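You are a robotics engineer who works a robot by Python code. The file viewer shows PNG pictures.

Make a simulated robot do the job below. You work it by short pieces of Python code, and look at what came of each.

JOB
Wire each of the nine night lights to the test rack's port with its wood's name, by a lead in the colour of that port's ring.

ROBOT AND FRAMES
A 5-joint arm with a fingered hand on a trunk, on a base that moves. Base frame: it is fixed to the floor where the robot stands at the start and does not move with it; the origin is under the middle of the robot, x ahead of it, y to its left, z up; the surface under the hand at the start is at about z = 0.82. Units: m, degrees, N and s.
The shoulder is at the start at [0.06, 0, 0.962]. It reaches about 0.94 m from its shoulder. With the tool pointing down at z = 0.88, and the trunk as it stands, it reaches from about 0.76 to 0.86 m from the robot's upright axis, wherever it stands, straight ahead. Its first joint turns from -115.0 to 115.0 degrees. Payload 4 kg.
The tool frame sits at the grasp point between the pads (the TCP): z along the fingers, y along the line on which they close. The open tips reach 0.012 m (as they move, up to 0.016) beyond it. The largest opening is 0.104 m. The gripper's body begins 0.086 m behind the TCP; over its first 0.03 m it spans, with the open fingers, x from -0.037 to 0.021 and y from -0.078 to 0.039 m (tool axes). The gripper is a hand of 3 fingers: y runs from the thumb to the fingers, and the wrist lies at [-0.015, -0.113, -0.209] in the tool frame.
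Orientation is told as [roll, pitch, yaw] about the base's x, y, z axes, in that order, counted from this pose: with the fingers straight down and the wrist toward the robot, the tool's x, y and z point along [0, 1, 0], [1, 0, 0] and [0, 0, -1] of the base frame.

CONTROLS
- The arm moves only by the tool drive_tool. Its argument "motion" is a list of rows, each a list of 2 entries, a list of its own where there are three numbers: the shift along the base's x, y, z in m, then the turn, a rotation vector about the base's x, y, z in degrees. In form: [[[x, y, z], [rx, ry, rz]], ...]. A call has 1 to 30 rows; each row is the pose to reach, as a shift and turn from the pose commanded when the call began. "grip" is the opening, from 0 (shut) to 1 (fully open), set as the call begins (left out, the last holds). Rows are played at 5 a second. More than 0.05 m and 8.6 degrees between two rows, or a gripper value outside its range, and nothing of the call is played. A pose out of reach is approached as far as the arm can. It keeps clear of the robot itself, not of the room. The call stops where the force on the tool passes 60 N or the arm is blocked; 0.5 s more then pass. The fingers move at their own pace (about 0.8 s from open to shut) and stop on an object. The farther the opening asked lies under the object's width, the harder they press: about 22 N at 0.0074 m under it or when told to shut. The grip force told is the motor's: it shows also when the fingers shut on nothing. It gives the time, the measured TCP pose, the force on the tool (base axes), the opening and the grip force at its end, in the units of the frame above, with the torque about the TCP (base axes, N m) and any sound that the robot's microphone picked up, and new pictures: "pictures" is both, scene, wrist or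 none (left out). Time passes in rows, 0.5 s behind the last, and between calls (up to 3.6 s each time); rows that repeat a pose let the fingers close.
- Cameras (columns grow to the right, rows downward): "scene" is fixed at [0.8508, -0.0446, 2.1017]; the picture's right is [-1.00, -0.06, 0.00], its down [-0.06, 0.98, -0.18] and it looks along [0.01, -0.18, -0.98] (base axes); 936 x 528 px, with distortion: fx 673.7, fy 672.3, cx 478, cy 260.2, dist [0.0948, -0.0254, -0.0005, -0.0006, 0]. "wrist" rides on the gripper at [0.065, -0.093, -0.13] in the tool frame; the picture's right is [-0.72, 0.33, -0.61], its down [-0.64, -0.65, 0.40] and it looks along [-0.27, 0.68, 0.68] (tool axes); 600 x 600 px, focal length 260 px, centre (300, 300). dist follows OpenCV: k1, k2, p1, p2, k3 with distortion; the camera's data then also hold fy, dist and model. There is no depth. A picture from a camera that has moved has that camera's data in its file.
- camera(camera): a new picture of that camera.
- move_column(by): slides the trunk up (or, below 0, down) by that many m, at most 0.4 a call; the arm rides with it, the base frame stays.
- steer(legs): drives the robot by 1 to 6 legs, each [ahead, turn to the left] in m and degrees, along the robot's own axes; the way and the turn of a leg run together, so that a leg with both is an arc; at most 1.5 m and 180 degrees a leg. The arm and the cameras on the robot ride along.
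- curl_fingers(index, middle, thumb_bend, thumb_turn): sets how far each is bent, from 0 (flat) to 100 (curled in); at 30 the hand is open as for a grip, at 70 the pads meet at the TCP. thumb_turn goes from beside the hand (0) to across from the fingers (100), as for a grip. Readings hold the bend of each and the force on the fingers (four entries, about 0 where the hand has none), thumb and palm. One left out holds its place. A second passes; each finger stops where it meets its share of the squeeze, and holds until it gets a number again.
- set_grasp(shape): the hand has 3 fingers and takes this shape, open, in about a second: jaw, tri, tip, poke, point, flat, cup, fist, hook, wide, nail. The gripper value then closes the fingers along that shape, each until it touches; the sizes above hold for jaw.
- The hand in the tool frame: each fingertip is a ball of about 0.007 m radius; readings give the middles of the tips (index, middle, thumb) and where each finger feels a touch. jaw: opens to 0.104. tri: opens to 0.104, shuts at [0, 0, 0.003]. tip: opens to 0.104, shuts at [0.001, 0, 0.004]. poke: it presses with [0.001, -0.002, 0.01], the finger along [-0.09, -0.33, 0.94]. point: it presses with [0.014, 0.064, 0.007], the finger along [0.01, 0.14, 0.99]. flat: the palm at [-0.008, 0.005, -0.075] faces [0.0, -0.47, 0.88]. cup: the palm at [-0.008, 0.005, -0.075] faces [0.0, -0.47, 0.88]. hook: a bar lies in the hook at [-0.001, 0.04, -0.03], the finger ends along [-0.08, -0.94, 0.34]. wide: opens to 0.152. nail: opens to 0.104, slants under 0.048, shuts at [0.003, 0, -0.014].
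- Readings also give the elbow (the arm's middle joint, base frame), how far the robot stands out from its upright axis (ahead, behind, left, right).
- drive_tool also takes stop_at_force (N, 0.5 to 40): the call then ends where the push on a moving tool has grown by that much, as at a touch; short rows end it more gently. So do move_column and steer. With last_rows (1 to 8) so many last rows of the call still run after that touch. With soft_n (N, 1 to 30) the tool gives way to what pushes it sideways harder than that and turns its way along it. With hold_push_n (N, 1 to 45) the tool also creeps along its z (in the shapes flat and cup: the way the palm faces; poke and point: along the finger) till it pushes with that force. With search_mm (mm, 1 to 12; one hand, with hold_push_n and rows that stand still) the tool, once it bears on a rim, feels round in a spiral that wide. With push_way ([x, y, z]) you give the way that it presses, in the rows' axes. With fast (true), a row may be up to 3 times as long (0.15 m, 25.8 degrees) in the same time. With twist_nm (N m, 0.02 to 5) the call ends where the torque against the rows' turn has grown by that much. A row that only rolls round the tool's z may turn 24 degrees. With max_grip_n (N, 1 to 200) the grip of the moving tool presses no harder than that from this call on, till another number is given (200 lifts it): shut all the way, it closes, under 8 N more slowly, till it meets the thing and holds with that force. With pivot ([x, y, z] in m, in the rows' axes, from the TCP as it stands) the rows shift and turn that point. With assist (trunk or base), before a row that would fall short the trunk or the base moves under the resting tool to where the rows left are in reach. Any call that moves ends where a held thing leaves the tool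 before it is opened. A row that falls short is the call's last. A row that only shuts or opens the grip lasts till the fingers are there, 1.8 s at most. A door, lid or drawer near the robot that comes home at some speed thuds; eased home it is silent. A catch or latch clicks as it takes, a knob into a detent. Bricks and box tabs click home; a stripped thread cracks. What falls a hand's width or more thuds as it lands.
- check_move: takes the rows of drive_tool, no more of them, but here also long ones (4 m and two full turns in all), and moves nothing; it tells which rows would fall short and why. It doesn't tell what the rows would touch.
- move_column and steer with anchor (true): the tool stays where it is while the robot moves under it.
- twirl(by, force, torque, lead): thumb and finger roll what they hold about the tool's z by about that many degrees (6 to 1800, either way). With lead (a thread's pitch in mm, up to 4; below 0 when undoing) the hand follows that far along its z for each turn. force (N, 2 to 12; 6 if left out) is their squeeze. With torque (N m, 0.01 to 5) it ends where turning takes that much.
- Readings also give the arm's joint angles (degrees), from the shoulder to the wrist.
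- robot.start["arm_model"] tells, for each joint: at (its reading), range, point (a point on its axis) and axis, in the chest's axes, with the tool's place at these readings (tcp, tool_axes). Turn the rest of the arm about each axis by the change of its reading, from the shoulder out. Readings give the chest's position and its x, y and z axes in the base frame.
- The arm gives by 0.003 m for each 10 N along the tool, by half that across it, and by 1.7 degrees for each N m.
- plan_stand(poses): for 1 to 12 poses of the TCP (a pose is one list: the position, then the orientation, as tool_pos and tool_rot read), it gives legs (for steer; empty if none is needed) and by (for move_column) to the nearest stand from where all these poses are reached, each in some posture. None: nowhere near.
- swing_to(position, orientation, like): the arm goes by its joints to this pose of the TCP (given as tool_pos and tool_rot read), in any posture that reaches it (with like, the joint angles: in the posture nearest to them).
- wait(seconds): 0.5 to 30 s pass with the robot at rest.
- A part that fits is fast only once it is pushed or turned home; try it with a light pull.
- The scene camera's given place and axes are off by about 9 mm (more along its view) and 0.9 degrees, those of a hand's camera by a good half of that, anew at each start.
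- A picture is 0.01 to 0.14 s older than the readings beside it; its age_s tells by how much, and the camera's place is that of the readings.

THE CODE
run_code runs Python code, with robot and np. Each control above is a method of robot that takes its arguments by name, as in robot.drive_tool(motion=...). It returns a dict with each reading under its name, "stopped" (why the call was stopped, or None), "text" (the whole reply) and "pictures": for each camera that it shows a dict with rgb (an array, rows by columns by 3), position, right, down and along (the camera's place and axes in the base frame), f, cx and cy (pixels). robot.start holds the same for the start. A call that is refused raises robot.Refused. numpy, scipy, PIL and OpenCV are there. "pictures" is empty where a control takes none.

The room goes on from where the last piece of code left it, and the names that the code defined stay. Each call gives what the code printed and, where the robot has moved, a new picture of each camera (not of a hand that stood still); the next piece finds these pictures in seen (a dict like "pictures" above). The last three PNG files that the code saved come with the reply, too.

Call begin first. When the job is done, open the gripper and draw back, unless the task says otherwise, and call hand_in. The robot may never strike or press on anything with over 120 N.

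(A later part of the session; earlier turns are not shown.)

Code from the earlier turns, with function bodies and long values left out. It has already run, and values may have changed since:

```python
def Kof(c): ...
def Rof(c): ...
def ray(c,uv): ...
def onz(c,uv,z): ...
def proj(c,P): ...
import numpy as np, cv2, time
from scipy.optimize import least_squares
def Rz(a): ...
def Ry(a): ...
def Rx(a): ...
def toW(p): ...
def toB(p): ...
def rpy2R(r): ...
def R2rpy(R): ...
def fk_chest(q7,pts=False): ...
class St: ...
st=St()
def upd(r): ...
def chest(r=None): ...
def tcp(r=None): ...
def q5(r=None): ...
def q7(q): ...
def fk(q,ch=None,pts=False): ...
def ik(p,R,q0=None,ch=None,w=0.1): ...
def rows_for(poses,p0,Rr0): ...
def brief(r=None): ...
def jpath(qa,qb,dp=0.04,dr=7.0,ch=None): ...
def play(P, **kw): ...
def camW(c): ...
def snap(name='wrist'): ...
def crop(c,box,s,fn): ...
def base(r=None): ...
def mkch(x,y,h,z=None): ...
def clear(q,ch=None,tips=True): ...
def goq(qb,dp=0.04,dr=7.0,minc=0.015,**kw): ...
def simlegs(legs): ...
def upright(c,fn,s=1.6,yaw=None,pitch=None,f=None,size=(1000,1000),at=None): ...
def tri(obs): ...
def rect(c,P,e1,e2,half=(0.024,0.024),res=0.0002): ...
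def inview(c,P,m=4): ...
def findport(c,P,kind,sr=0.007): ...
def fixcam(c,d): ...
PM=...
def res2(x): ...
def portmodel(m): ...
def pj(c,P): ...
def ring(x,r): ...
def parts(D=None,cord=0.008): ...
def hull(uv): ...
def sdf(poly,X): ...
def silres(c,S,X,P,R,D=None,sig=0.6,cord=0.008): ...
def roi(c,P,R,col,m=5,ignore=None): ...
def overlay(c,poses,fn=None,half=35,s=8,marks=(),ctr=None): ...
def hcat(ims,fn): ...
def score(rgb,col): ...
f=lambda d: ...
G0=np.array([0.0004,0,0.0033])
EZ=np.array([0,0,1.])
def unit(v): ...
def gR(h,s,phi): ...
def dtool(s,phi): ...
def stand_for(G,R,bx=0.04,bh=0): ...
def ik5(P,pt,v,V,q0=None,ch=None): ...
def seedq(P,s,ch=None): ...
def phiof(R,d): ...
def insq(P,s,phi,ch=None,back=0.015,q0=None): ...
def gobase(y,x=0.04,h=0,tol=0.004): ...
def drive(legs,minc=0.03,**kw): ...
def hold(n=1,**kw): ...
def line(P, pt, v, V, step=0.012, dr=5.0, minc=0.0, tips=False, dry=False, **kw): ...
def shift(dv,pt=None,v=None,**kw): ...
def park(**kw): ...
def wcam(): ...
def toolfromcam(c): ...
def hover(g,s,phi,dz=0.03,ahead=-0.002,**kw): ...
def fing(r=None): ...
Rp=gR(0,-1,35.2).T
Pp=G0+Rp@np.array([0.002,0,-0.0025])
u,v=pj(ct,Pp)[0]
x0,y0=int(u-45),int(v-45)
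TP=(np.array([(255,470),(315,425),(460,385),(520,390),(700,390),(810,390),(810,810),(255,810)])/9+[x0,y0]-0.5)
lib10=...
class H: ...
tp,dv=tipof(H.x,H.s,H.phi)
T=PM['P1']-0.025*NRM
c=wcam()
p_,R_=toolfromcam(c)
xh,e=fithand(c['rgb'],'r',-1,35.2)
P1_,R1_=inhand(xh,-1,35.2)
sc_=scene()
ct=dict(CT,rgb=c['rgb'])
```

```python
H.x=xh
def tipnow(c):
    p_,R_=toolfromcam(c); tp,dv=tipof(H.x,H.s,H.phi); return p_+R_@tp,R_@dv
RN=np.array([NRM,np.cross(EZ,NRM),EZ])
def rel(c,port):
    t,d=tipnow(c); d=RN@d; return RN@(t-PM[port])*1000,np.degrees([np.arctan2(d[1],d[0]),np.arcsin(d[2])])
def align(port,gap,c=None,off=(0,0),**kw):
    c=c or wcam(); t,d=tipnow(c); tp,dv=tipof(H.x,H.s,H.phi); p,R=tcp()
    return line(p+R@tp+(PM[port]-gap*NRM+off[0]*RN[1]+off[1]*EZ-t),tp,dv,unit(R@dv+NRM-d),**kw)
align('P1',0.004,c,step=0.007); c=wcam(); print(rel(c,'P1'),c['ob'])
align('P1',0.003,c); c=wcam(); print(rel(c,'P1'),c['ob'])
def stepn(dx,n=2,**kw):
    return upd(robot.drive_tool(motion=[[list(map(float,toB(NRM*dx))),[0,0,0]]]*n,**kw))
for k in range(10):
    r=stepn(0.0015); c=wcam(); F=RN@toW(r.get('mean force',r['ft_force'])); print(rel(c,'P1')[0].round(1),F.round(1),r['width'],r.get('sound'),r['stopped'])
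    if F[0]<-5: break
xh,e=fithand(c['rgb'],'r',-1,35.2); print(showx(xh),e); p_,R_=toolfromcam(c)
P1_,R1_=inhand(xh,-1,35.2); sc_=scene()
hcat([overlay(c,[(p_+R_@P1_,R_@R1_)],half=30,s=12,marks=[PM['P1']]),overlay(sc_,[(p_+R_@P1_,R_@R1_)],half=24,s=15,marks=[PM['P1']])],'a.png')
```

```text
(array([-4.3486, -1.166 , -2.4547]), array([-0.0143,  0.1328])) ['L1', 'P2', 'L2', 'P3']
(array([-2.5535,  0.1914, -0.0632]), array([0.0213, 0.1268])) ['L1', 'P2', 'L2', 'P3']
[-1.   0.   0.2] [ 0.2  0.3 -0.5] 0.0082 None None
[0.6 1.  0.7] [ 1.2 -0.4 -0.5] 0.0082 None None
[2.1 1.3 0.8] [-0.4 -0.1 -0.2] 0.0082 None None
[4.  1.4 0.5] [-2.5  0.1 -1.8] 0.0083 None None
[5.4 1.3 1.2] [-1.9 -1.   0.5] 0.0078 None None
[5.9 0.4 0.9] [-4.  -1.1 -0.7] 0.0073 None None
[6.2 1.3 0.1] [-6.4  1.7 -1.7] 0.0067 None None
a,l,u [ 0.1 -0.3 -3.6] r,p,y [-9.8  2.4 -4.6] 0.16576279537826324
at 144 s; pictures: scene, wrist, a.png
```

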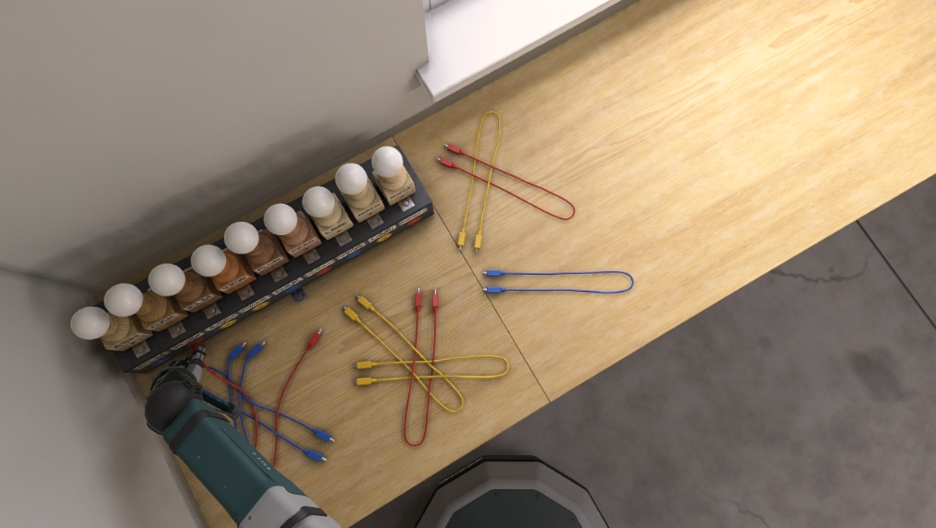

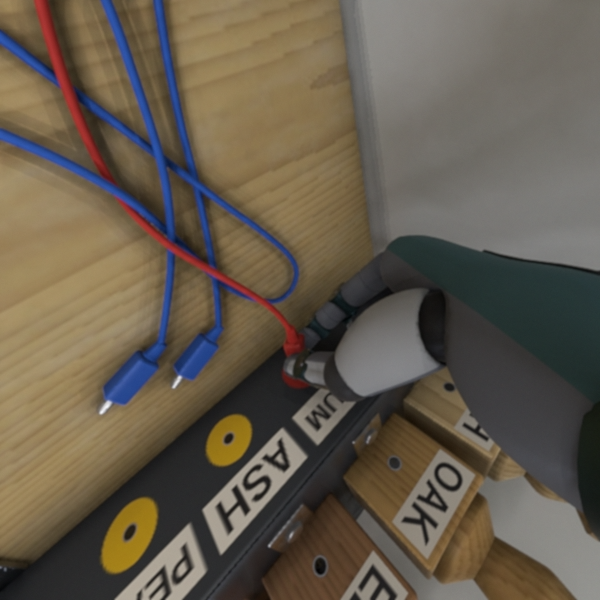

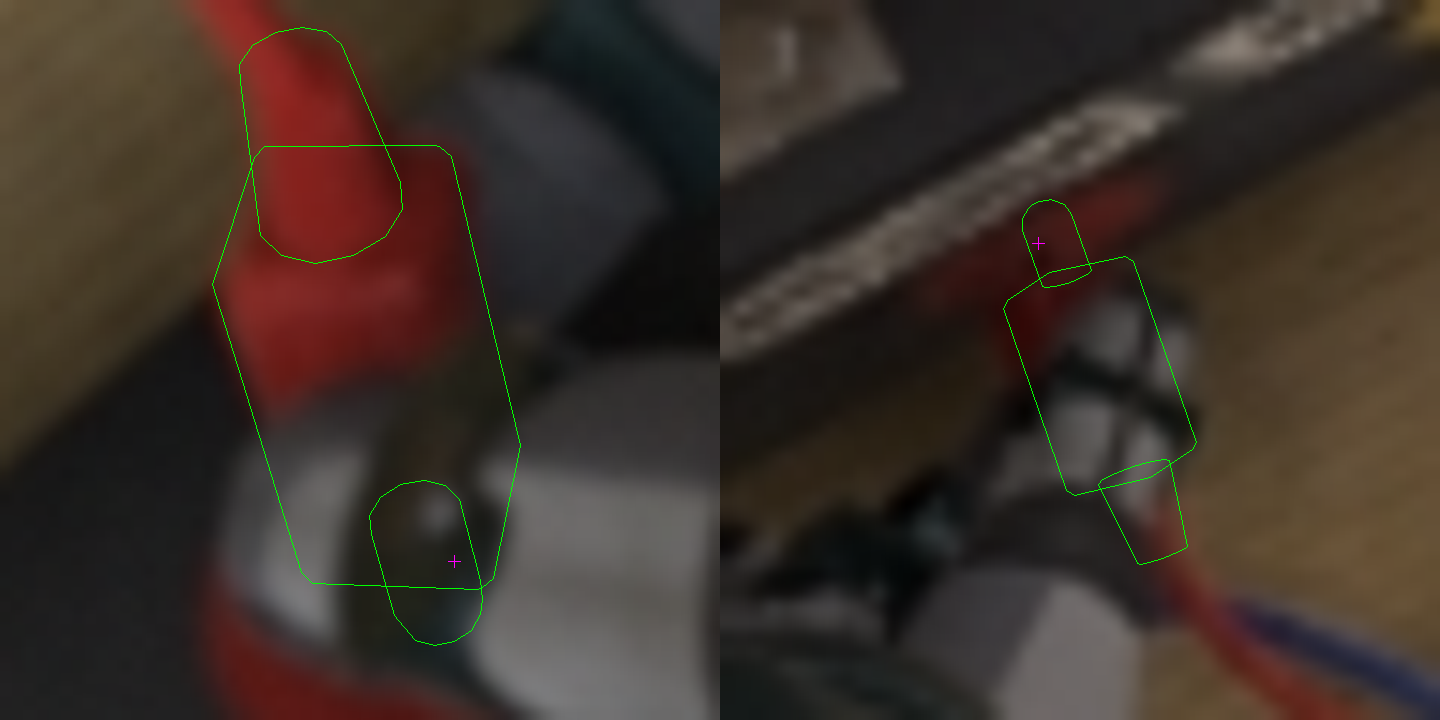

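```python
fing(); print(st.r['text'])
def look(port,fn='a.png',fit=True,**kw):
    c=wcam(); p_,R_=toolfromcam(c); xh=H.x
    if fit:
        xh,e=fithand(c['rgb'],H.col,H.s,H.phi,**kw); print(showx(xh),round(e,3))
    P1_,R1_=inhand(xh,H.s,H.phi); sc_=scene(); Pw,Rw=p_+R_@P1_,R_@R1_
    d=RN@Rw[:,0]; print('tip',(RN@(Pw+Rw[:,0]*0.0225-PM[port])*1000).round(1),'yaw,pitch',np.degrees([np.arctan2(d[1],d[0]),np.arcsin(d[2])]).round(1),c['ob'])
    if fn: hcat([overlay(c,[(Pw,Rw)],half=33,s=9,marks=[PM[port]]),overlay(sc_,[(Pw,Rw)],half=24,s=12,marks=[PM[port]])],fn)
    return c,xh
stepn(-0.0025,3); fing(); c,xh=look('P1')
```

```text
w 0.0067 g 22.1 ff [20.4, 0.0, 0.1, 0.1, 19.0, 0.0] tips [0.0022, 0.0088, 0.0031] [0.0002, -0.0104, 0.002] touch [[0.0021, 0.0073, 0.0031], None, [0.001, -0.0045, 0.003]] F [-6.4  1.8 -1.7]
t: 143.6
tool_pos: [1.3269, -0.0835, 0.8579]
tool_rot: [-34.1, 29.5, 31.3]
ft_force: [-2.1, 6.3, -1.7]
ft_torque: [0.01, 0.0, 0.02]
width: 0.0067
grip_force: 22.1
shape: tip
bend: [70.0, 100.0, 68.0, 100.0]
finger forces: [20.4, 0.0, 0.1, 0.1, 19.0, 0.0]
fingertips: [[0.0022, 0.0088, 0.0031], [-0.0078, -0.0023, -0.059], [0.0002, -0.0104, 0.002]]
touch: [[0.0021, 0.0073, 0.0031], -, [0.001, -0.0045, 0.003]]
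joint angles: [-22.8, 58.0, 0.0, 53.6, 0.0, 39.1, -85.3]
elbow: [0.9797, 0.1978, 1.1678]
joints allow a turn about the tool's z of: [10.0, -20.0]
trunk travel left (down, up): [-0.533, 0.457]
robot x, y, heading: [0.6977, 0.4221, -57.6]
stands out: [0.779, 0.286, 0.339, 0.326]
chest position: [0.6959, 0.4217, 1.0194]
chest axes: [[0.5368, -0.8437, 0.0005], [0.8437, 0.5368, -0.0003], [0.0, 0.0006, 1.0]]
  w 0.0066 g 21.9 ff [20.0, 0.1, 0.1, 0.0, 18.9, 0.0] tips [0.0022, 0.0088, 0.0031] [0.0002, -0.0099, 0.002] touch [[0.0023, 0.0074, 0.0032], None, [-0.0012, -0.0053, 0.0033]] F [-1.2  0.8 -1.8]
a,l,u [-0.  -0.2 -3.6] r,p,y [-8.6  4.6 -1.7] 0.138
tip [ 3.8 -2.3 -1.6] yaw,pitch [-6.1 -4.2] ['L1', 'P2', 'L2', 'P3']
at 144 s; pictures: scene, wrist, a.png
```

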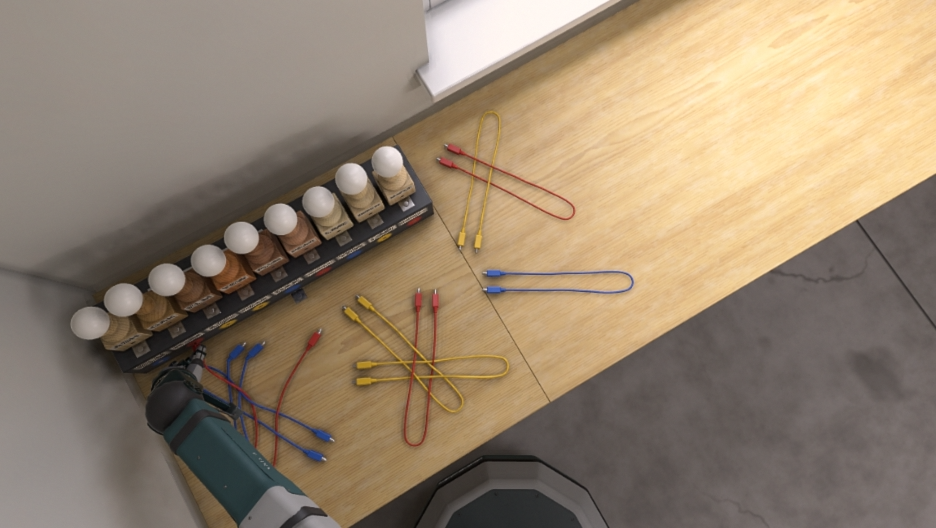

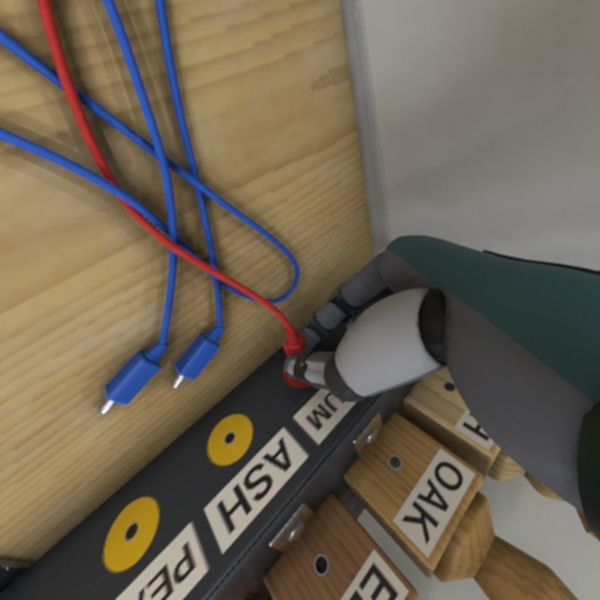

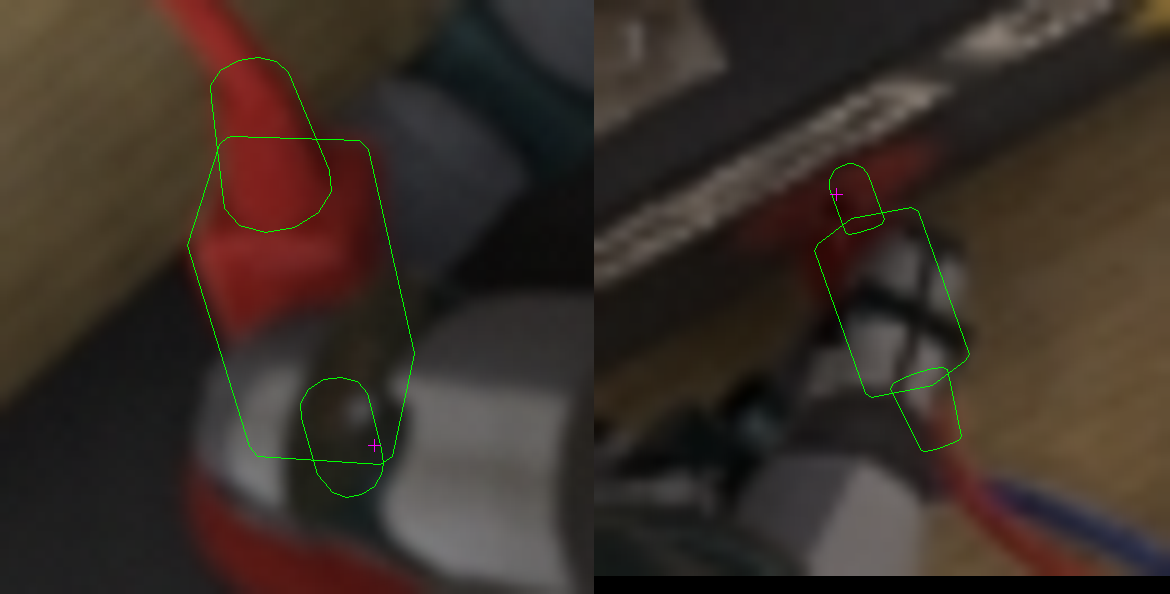

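```python
def push(f=12,mm=3,n=3):
    p0=tcp()[0]; kw=dict(search_mm=mm) if mm else {}
    r=upd(robot.drive_tool(motion=[[[0,0,0],[0,0,0]]]*n,hold_push_n=f,push_way=list(map(float,toB(NRM))),**kw))
    extra={k:v for k,v in r.items() if k not in robot.start and k not in('touch','mean force','joints allow a turn about the tool\'s z of')}
    print('moved',(RN@(tcp()[0]-p0)*1000).round(1),'stop',r['stopped'],extra,'|',r['text'].split('\n')[0]); fing(); return r
r=push(12,3); c,xh=look('P1'); print(rel(c,'P1'))
```

```text
moved [2.8 1.5 0.9] stop None {'out of reach, approached as far as the arm can': "row 3 (row 3: the arm can't take that pose from this posture; short by 0.0 m and 0.0 degrees)", 'the tool went since the first touch': [0.0013, -0.0008, 0.0006]} | t: 161.7
  w 0.0067 g 21.4 ff [19.4, 0.1, 0.0, 0.0, 22.9, 0.0] tips [0.0007, 0.0081, 0.0037] [0.0004, -0.0088, 0.0024] touch [[0.0011, 0.009, 0.0026], None, [0.0011, -0.0038, 0.0033]] F [-6.2 -2.4 -0.1]
a,l,u [-4.7  0.  -3.5] r,p,y [-8.6  9.5 -3.9] 0.212
tip [ 2.  -1.3 -1.8] yaw,pitch [-10.5  -7.8] ['L1', 'P2', 'L2', 'P3']
(array([8.8511, 2.8686, 1.0731]), array([ 0.0346, -0.3593]))
at 162 s; pictures: scene, wrist, a.png
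```

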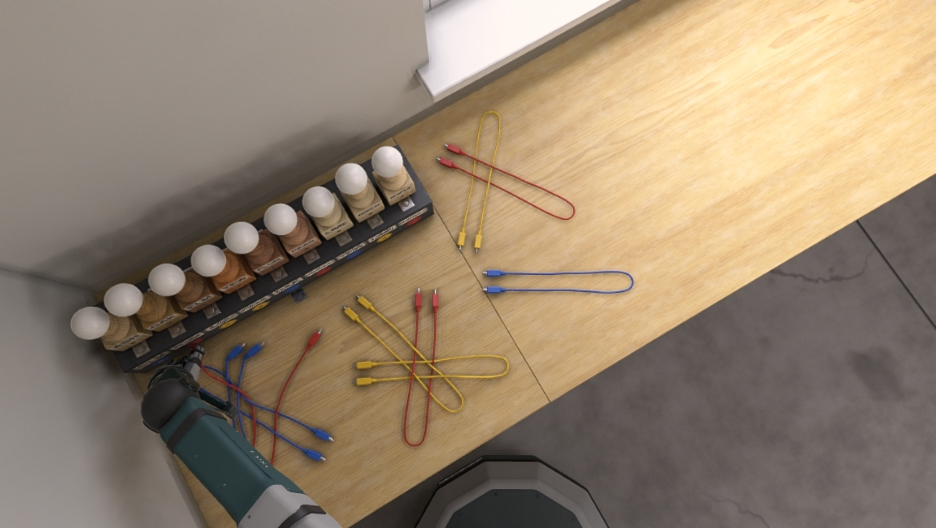

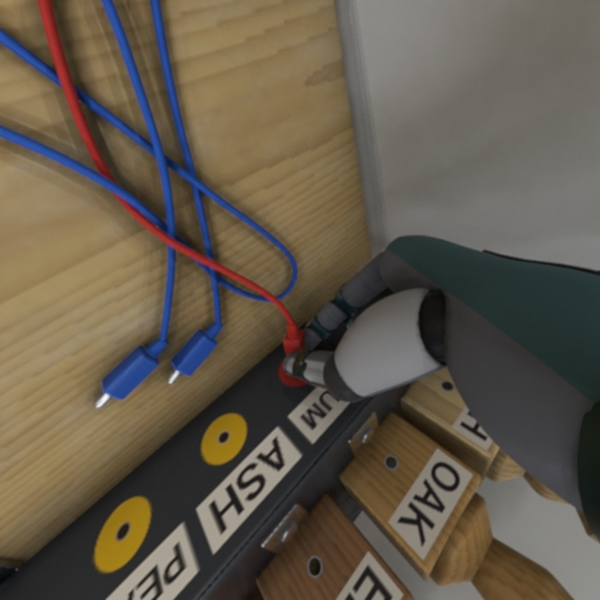

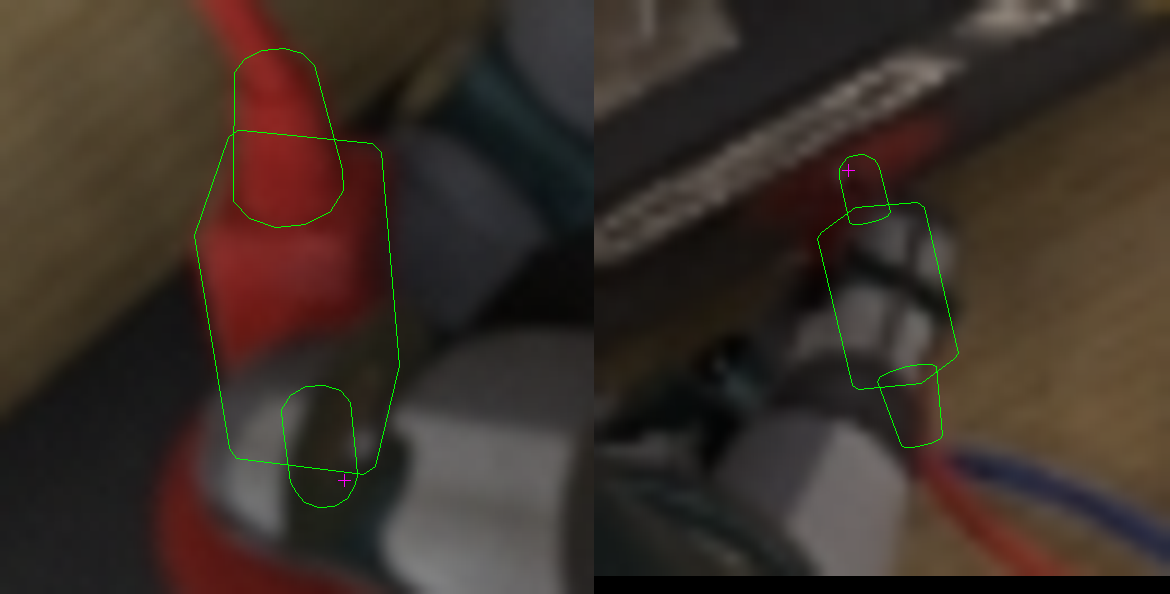

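```python
for k in range(4):
    r=stepn(-0.002,3); print((RN@toW(r['mean force'])).round(1),r['width'],(RN@(tcp()[0]-PM['P1'])*1000).round(1))
shift(-0.016*NRM,step=0.005); fing()
c,xh=look('P1',sd=(.006,.0006,.002,8,15,8))
```

```text
[-7.2 -2.4  0.6] 0.0067 [-18.1   5.    7.3]
[-3.6 -3.5  0.4] 0.0067 [-16.9   4.9   5.8]
[ 0.7 -3.3 -1.1] 0.0067 [-18.    4.2   6.3]
[ 3.7 -3.4 -0.4] 0.0069 [-19.6   5.    6.8]
  w 0.0075 g 10.0 ff [8.8, 0.0, 0.0, 0.1, 8.6, 0.0] tips [0.0009, 0.0094, 0.0032] [-0.001, -0.0098, 0.0018] touch [[0.0002, 0.0083, 0.0028], None, [0.0007, -0.0039, 0.003]] F [ 0.9  0.3 -0.2]
a,l,u [ 0.1  0.5 -3.3] r,p,y [-14.6   4.5   3.3] 0.13
tip [-13.6   2.3  -2.4] yaw,pitch [-2.9 -9.2] ['L0', 'L1', 'P2', 'L2', 'P3']
at 167 s; pictures: scene, wrist, a.png
```

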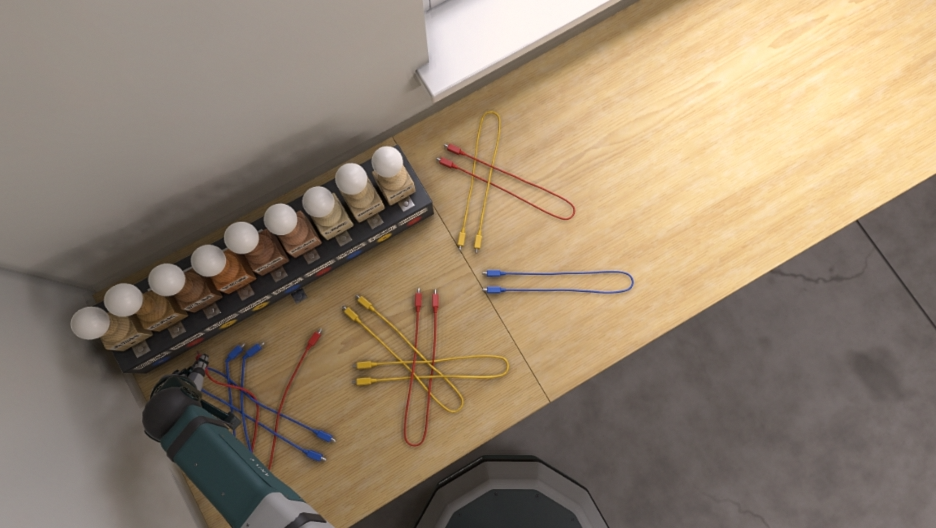

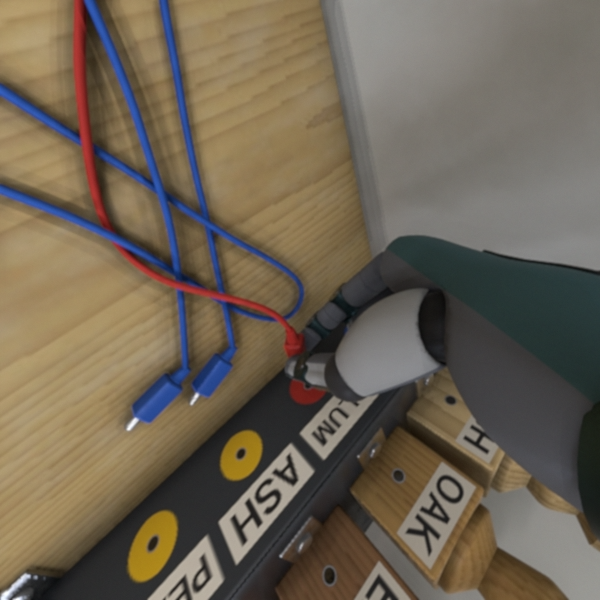

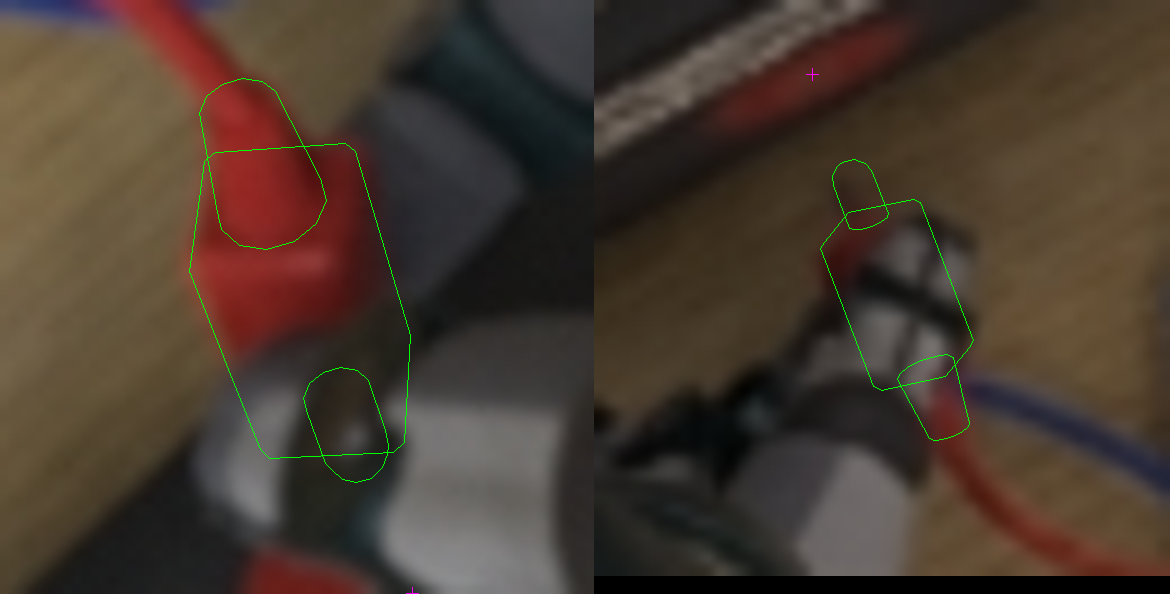

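```python
lib11=r'''
class H: pass
RN=np.array([NRM,np.cross(EZ,NRM),EZ])
TM2=cv2.dilate(TM,np.ones((7,7),np.uint8))
def fing(r=None):
    r=r or st.r; print('  w',r['width'],'g',r['grip_force'],'ff',r['finger forces'][0],r['finger forces'][4],'tips',r['fingertips'][0],r['fingertips'][2],'touch',r.get('touch'),'F',toW(r.get('mean force',r['ft_force'])).round(1))
def fithand(c,col,s,phi,sc_=None,x0=None,prior=None,sd=(.003,.0006,.0012,6,8,4),k=0.35,ign=None,ws=1.5):
    ct=dict(CT,rgb=c['rgb']); p_,R_=toolfromcam(c)
    xp=np.array([0.002,0,-0.003,-3*-s,0,0]) if prior is None else np.array(prior,float); x=xp.copy() if x0 is None else np.array(x0,float)
    sc=np.array([.001,.001,.001,3,3,3])
    for sg,m in((1.2,5),(0.8,3),(0.6,2.5)):
        X,S=roi(ct,*inhand(x,s,phi),col,m=m,ignore=TM if ign is None else TM|ign)
        kk=~((TM2[X[:,1],X[:,0]]>0)&(S<0.7)); X,S=X[kk],S[kk]
        if sc_ is not None:
            P,R=inhand(x,s,phi); X2,S2=roi(sc_,p_+R_@P,R_@R,col,m=2.5); px=sc_['rgb'][X2[:,1],X2[:,0]].astype(float)
            sat=(px.max(1)-px.min(1))/(px.max(1)+5); W2=np.clip((sat-0.3)/0.1,0,1)*ws
        def f(y):
            P,R=inhand(y*sc,s,phi); o=[silres(ct,S,X,P,R,sig=sg,cord=0.004)]
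            if sc_ is not None: o.append(W2*silres(sc_,S2,X2,p_+R_@P,R_@R,sig=0.5,cord=0.004))
            return np.concatenate(o+[(y*sc-xp)/np.array(sd)*k])
        r=least_squares(f,x/sc,loss='soft_l1',f_scale=0.3,max_nfev=25); x=r.x*sc
    return x,float(r.fun[:len(X)].std())
def tipnow(c):
    p_,R_=toolfromcam(c); tp,dv=tipof(H.x,H.s,H.phi); return p_+R_@tp,R_@dv
def rel(c,port):
    t,d=tipnow(c); d=RN@d; return RN@(t-PM[port])*1000,np.degrees([np.arctan2(d[1],d[0]),np.arcsin(d[2])])
def align(port,gap,c=None,off=(0,0),**kw):
    c=c or wcam(); t,d=tipnow(c); tp,dv=tipof(H.x,H.s,H.phi); p,R=tcp()
    return line(p+R@tp+(PM[port]-gap*NRM+off[0]*RN[1]+off[1]*EZ-t),tp,dv,unit(R@dv+NRM-d),**kw)
def heard(r): return {k:v for k,v in r.items() if k not in robot.start and k not in('touch','mean force',"joints allow a turn about the tool's z of")}
def stepv(v,n=5,**kw):
    r=upd(robot.drive_tool(motion=[[list(map(float,toB(np.array(v)@RN/1000))),[0,0,0]]]*n,**kw)); return r
def force(r): return RN@toW(r.get('mean force',r['ft_force']))
def look(port=None,fn='a.png',fit=True,usescene=True,**kw):
    c=wcam(); p_,R_=toolfromcam(c); xh=H.x; sc_=scene()
    if fit:
        xh,e=fithand(c,H.col,H.s,H.phi,sc_ if usescene else None,**kw); print(showx(xh),round(e,3))
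    P1_,R1_=inhand(xh,H.s,H.phi); Pw,Rw=p_+R_@P1_,R_@R1_; d=RN@Rw[:,0]; mk=[PM[port]] if port else []
    if port: print('tip',(RN@(Pw+Rw[:,0]*0.0225-PM[port])*1000).round(1),'yaw,pitch',np.degrees([np.arctan2(d[1],d[0]),np.arcsin(d[2])]).round(1),c['ob'])
    if fn: hcat([overlay(c,[(Pw,Rw)],half=40,s=7,marks=mk),overlay(sc_,[(Pw,Rw)],half=20,s=11,marks=mk)],fn)
    return c,xh
def feed(port,fmax=11,dmax=13,n=16,step=1.5,tare=True,kf=0.35):
    if tare: H.F0=force(hold(9))
    F=np.zeros(3); c=wcam(); e=rel(c,port)[0]; touched=not tare
    for k in range(n):
        if np.linalg.norm(F)>1.0: touched=True
        lat=np.clip(F[1:]*kf,-0.8,0.8) if touched else np.clip(-0.6*e[1:],-0.7,0.7)
        dx=step if np.hypot(*F[1:])<1.5 else step*0.3
        r=stepv([dx,*lat],6); F=force(r)-H.F0; c=wcam(); e=rel(c,port)[0]
        print('  ',e.round(1),'F',F.round(1),'g',r['grip_force'],heard(r) or '',r['stopped'] or '')
        if F[0]<-fmax or e[0]>dmax or 'click' in r['text']: break
    return c
'''
open('/workdir/lib11.py','w').write(lib11); exec(lib11)
H.s=-1;H.phi=35.2;H.col='r';H.x=xh
c,xh=look('P1',sd=(.006,.0008,.002,10,15,8))
```

```text
a,l,u [-1.2  0.1 -2.8] r,p,y [-12.4   5.6   5.2] 0.113
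tip [-15.6   3.3  -2.7] yaw,pitch [ -1.8 -11.1] ['L0', 'L1', 'P2', 'L2', 'P3']
at 167 s; pictures: a.png
```

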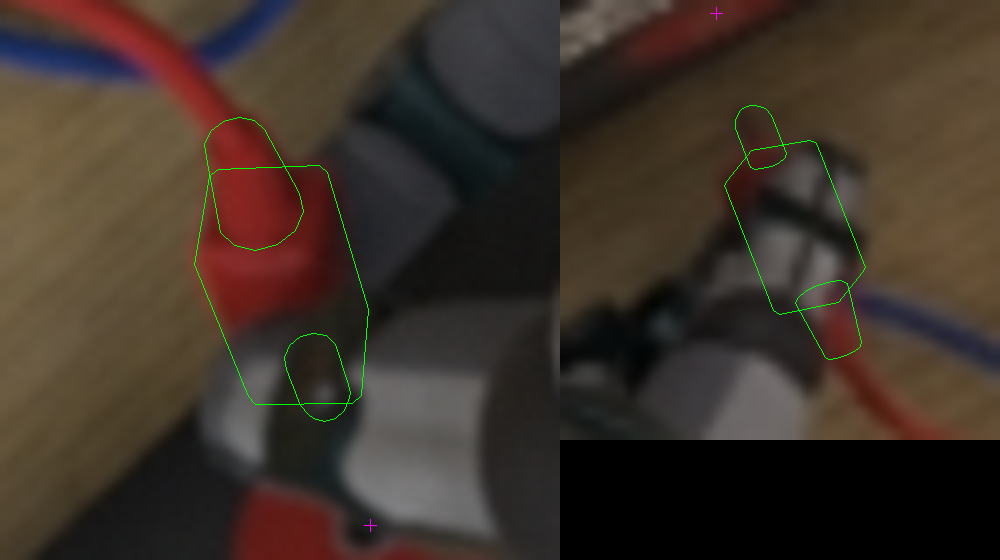

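```python
H.x=xh
align('P1',0.008,c,step=0.005); c,xh=look('P1',fn=None,sd=(.006,.0008,.002,10,15,8)); H.x=xh
align('P1',0.003,c,step=0.005); c=wcam(); print(rel(c,'P1'))
c=feed('P1',fmax=8,dmax=11,n=14); fing()
c,xh=look('P1',sd=(.006,.0008,.002,10,15,8))
```

```text
a,l,u [-1.9  1.1 -3.7] r,p,y [-4.   5.8 -0.9] 0.125
tip [-8.3 -1.9  0.4] yaw,pitch [-5.5  2.6] ['L1', 'P2', 'L2', 'P3']
(array([-3.2285,  0.5047,  0.1445]), array([-0.0941, -0.0414]))
   [-2.1  0.4 -0.3] F [-0.  -0.4  0.2] g 9.5  
   [-0.9  0.  -0.5] F [-0.5  0.1 -0.3] g 9.8  
   [ 0.3  0.1 -0.3] F [-1.1  0.2 -1.2] g 10.1  
   [ 1.7 -0.7 -0.7] F [-1.8 -0.2  0.5] g 21.8  
   [ 3.4 -0.2 -0.6] F [-3.3  1.  -0.4] g 21.7  
   [ 4.3  0.6 -0.6] F [-4.5  0.2  0.4] g 22.4  
   [ 5.5  1.  -0.2] F [-6.6 -0.2  0.8] g 22.3  
   [6.  1.1 0.5] F [-7.9  0.1  0.3] g 21.2  
   [ 6.9  1.5 -0.1] F [-10.2  -0.3   0.6] g 21.8  
  w 0.006 g 21.8 ff 21.3 22.0 tips [0.0011, 0.0084, 0.0031] [0.0012, -0.0082, 0.0018] touch [[0.0009, 0.0073, 0.0026], None, [0.0023, -0.0043, 0.002]] F [-10.2  -0.1   0.6]
a,l,u [ 4.3  6.7 -8.9] r,p,y [  4.8   7.5 -13.7] 0.191
tip [12.9 -0.6 -5.1] yaw,pitch [-12.1   4.8] ['L1', 'P2', 'L2', 'P3']
at 183 s; pictures: scene, wrist, a.png
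```

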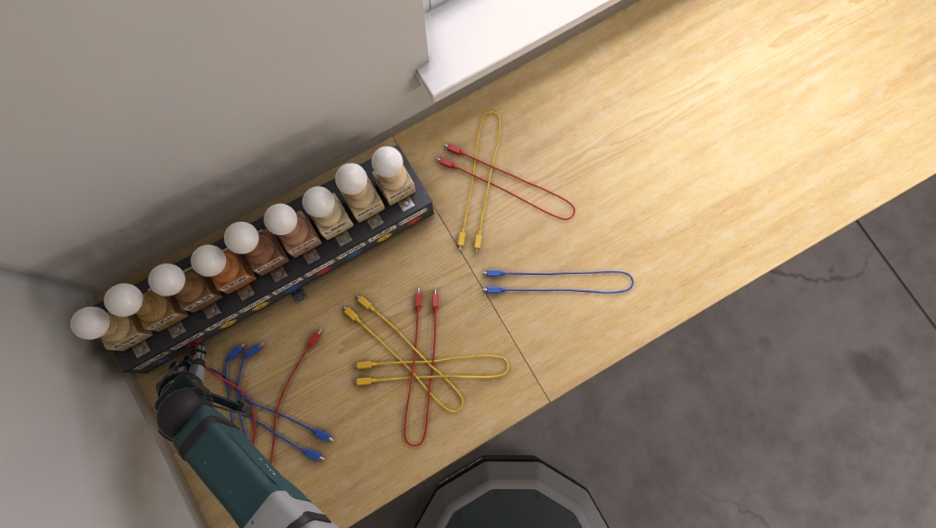

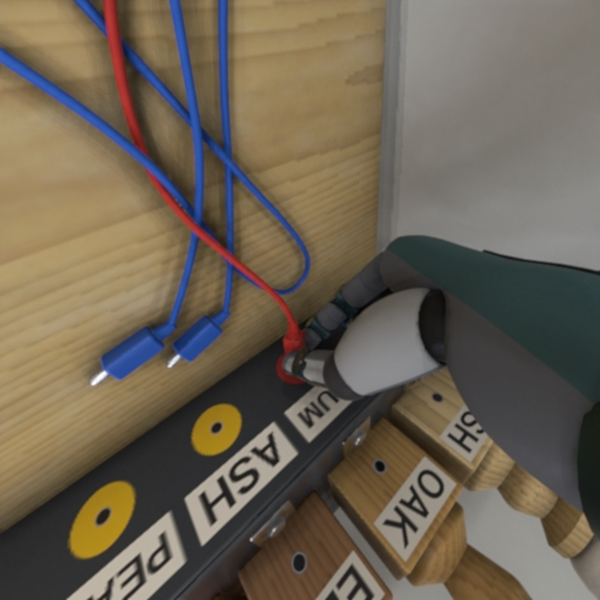

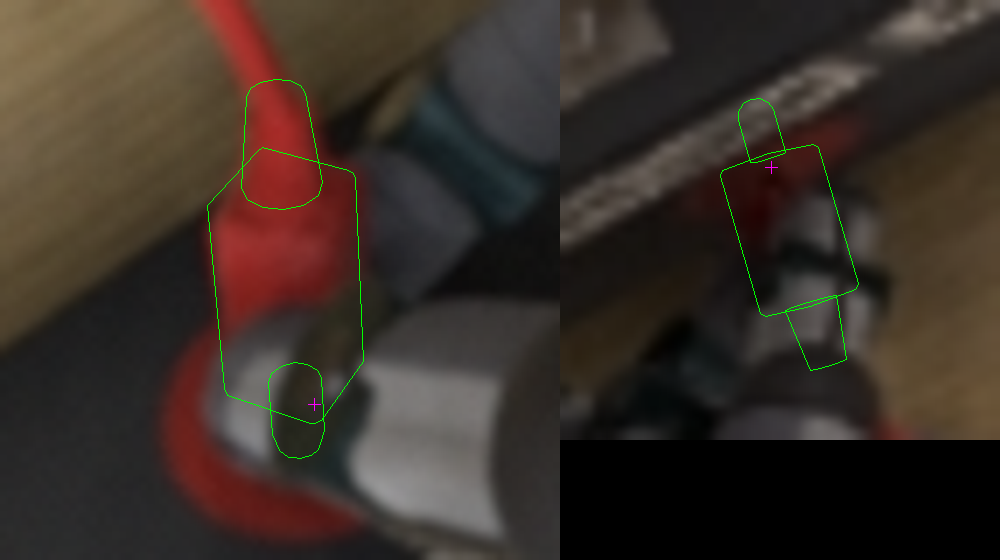

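```python
def fixedcrop(c,port=None,s=7):
    p_,R_=toolfromcam(c)
    return overlay(c,[],half=36,s=s,ctr=p_+R_@G0,marks=[PM[port]+NRM*t for t in(0,-0.025,-0.035)] if port else [])
ims=[fixedcrop(c,'P1')]
for k in range(3):
    r=stepv([-2,0,0],6); c=wcam(); print(rel(c,'P1')[0].round(1),(force(r)-H.F0).round(1),r['grip_force'])
    if force(r)[0]>-1.5: break
ims.append(fixedcrop(c,'P1'))
p_,R_=toolfromcam(c); ims.append(overlay(scene(),[],half=18,s=14,ctr=p_+R_@G0,marks=[PM['P1']+NRM*t for t in(0,-0.025,-0.035)]))
hcat(ims,'a.png'); print(RN@(p_+R_@G0-PM['P1'])*1000)
```

```text
[ 6.3  1.2 -0.1] [-7.3 -0.1 -0.7] 21.8
[ 5.7  0.7 -0.2] [-3.8 -0.5 -0.6] 22.0
[ 4.9  0.9 -0.6] [-0.4 -1.6 -0.5] 10.2
[-16.0929   2.0625   3.1722]
at 187 s; pictures: scene, wrist, a.png
```

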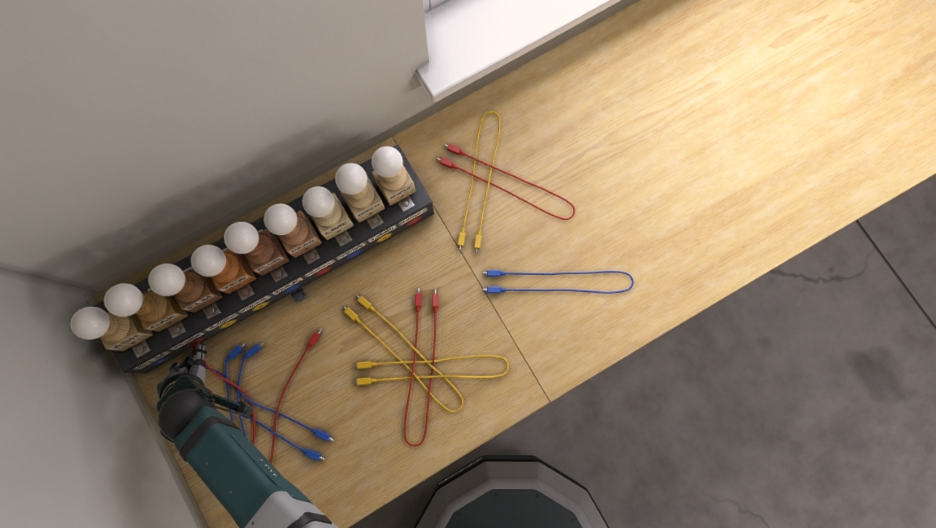

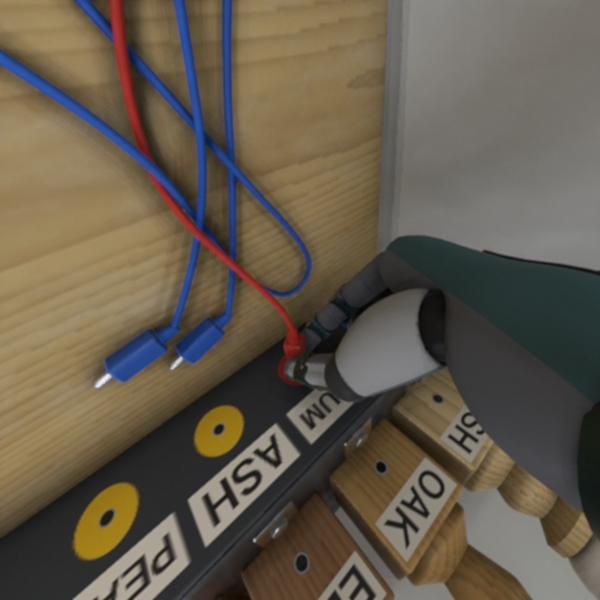

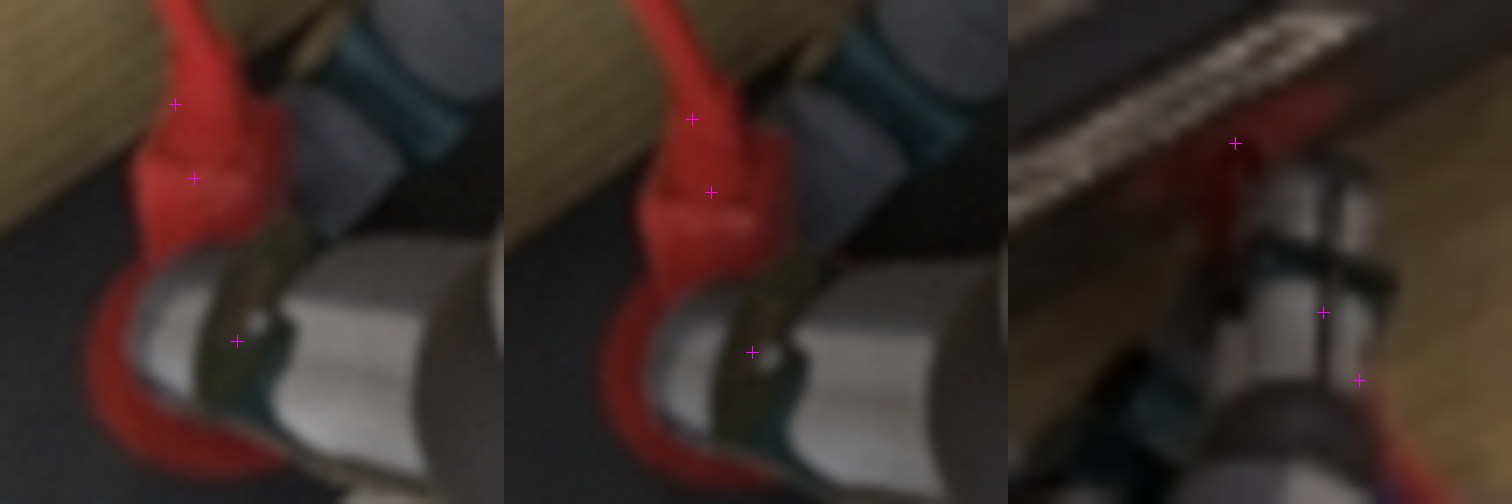

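```python
hold(4,grip=0.2); fing()
c=wcam(); ims=[fixedcrop(c,'P1')]
p_,R_=toolfromcam(c); ims.append(overlay(scene(),[],half=18,s=14,ctr=p_+R_@G0,marks=[PM['P1']+NRM*t for t in(0,-0.025,-0.035)]))
hcat(ims,'a.png')
```

```text
w 0.0229 g 0.0 ff 0.0 0.0 tips [0.0013, 0.0176, 0.0041] [-0.0002, -0.0175, 0.0025] touch None F [-0.2 -0.3 -0.3]
at 189 s; pictures: scene, wrist, a.png
```

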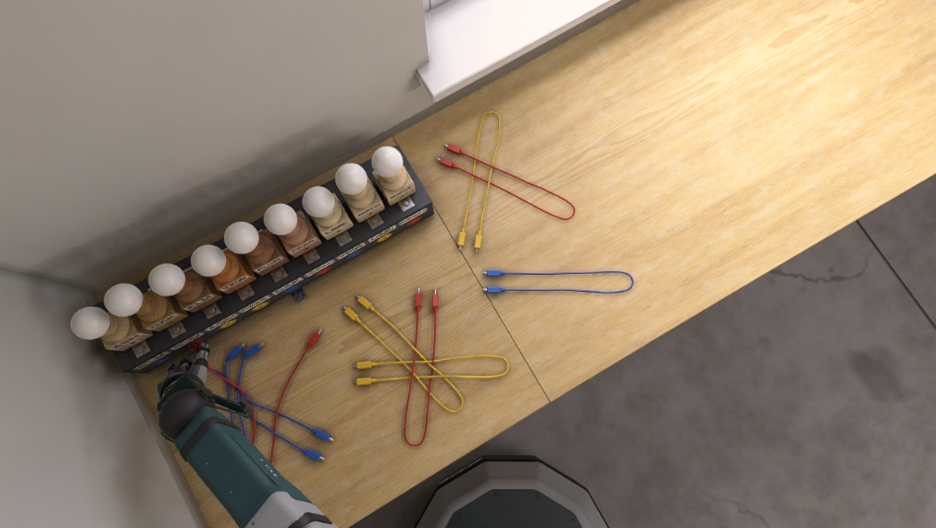

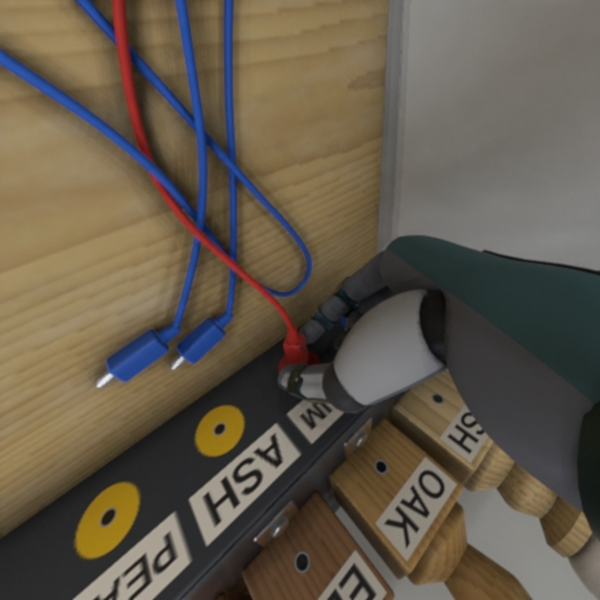

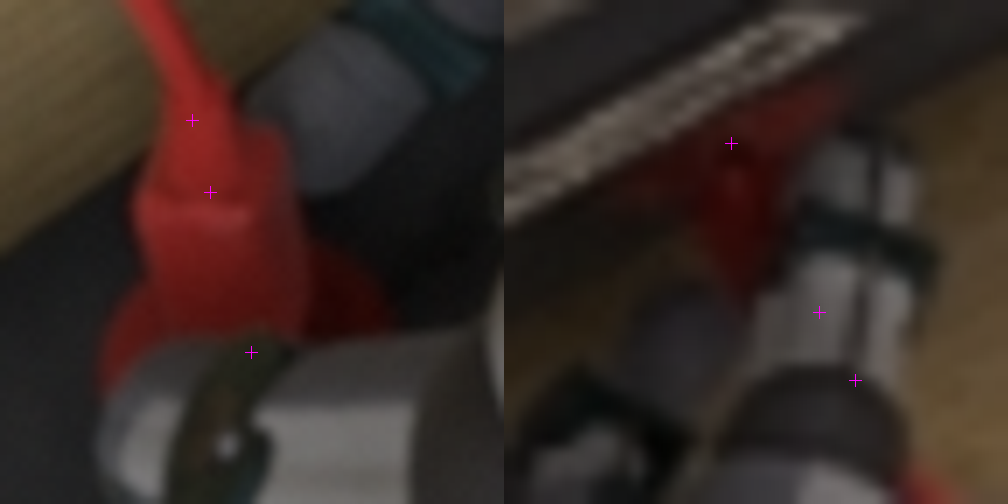

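```python
p_,R_=tcp(); shift(-0.02*R_[:,2]+[0,0,0.02],step=0.008); c1=wcam()
shift([-0.03,-0.02,0.03],step=0.02)
goq([-22,36,88,15,60]); hold(2); c2=wcam()
goq([-17,36,88,10,130]); hold(2); c3=wcam()
def seatpose(port,x): # depth (m), roll, pitch, yaw
    R=RN.T@Rz(x[3])@Ry(x[2])@Rx(x[1]); return PM[port]+R[:,0]*(x[0]-0.0225),R
ims=[overlay(cc,[seatpose('P1',[0.010,-25,0,0])],half=30,s=8) for cc in(c1,c2,c3)]; hcat(ims,'a.png')
ims=[overlay(cc,[],half=30,s=8,ctr=seatpose('P1',[0.010,-25,0,0])[0]) for cc in(c1,c2,c3)]; hcat(ims,'b.png')
```

```text
at 200 s; pictures: scene, wrist, a.png, b.png
```

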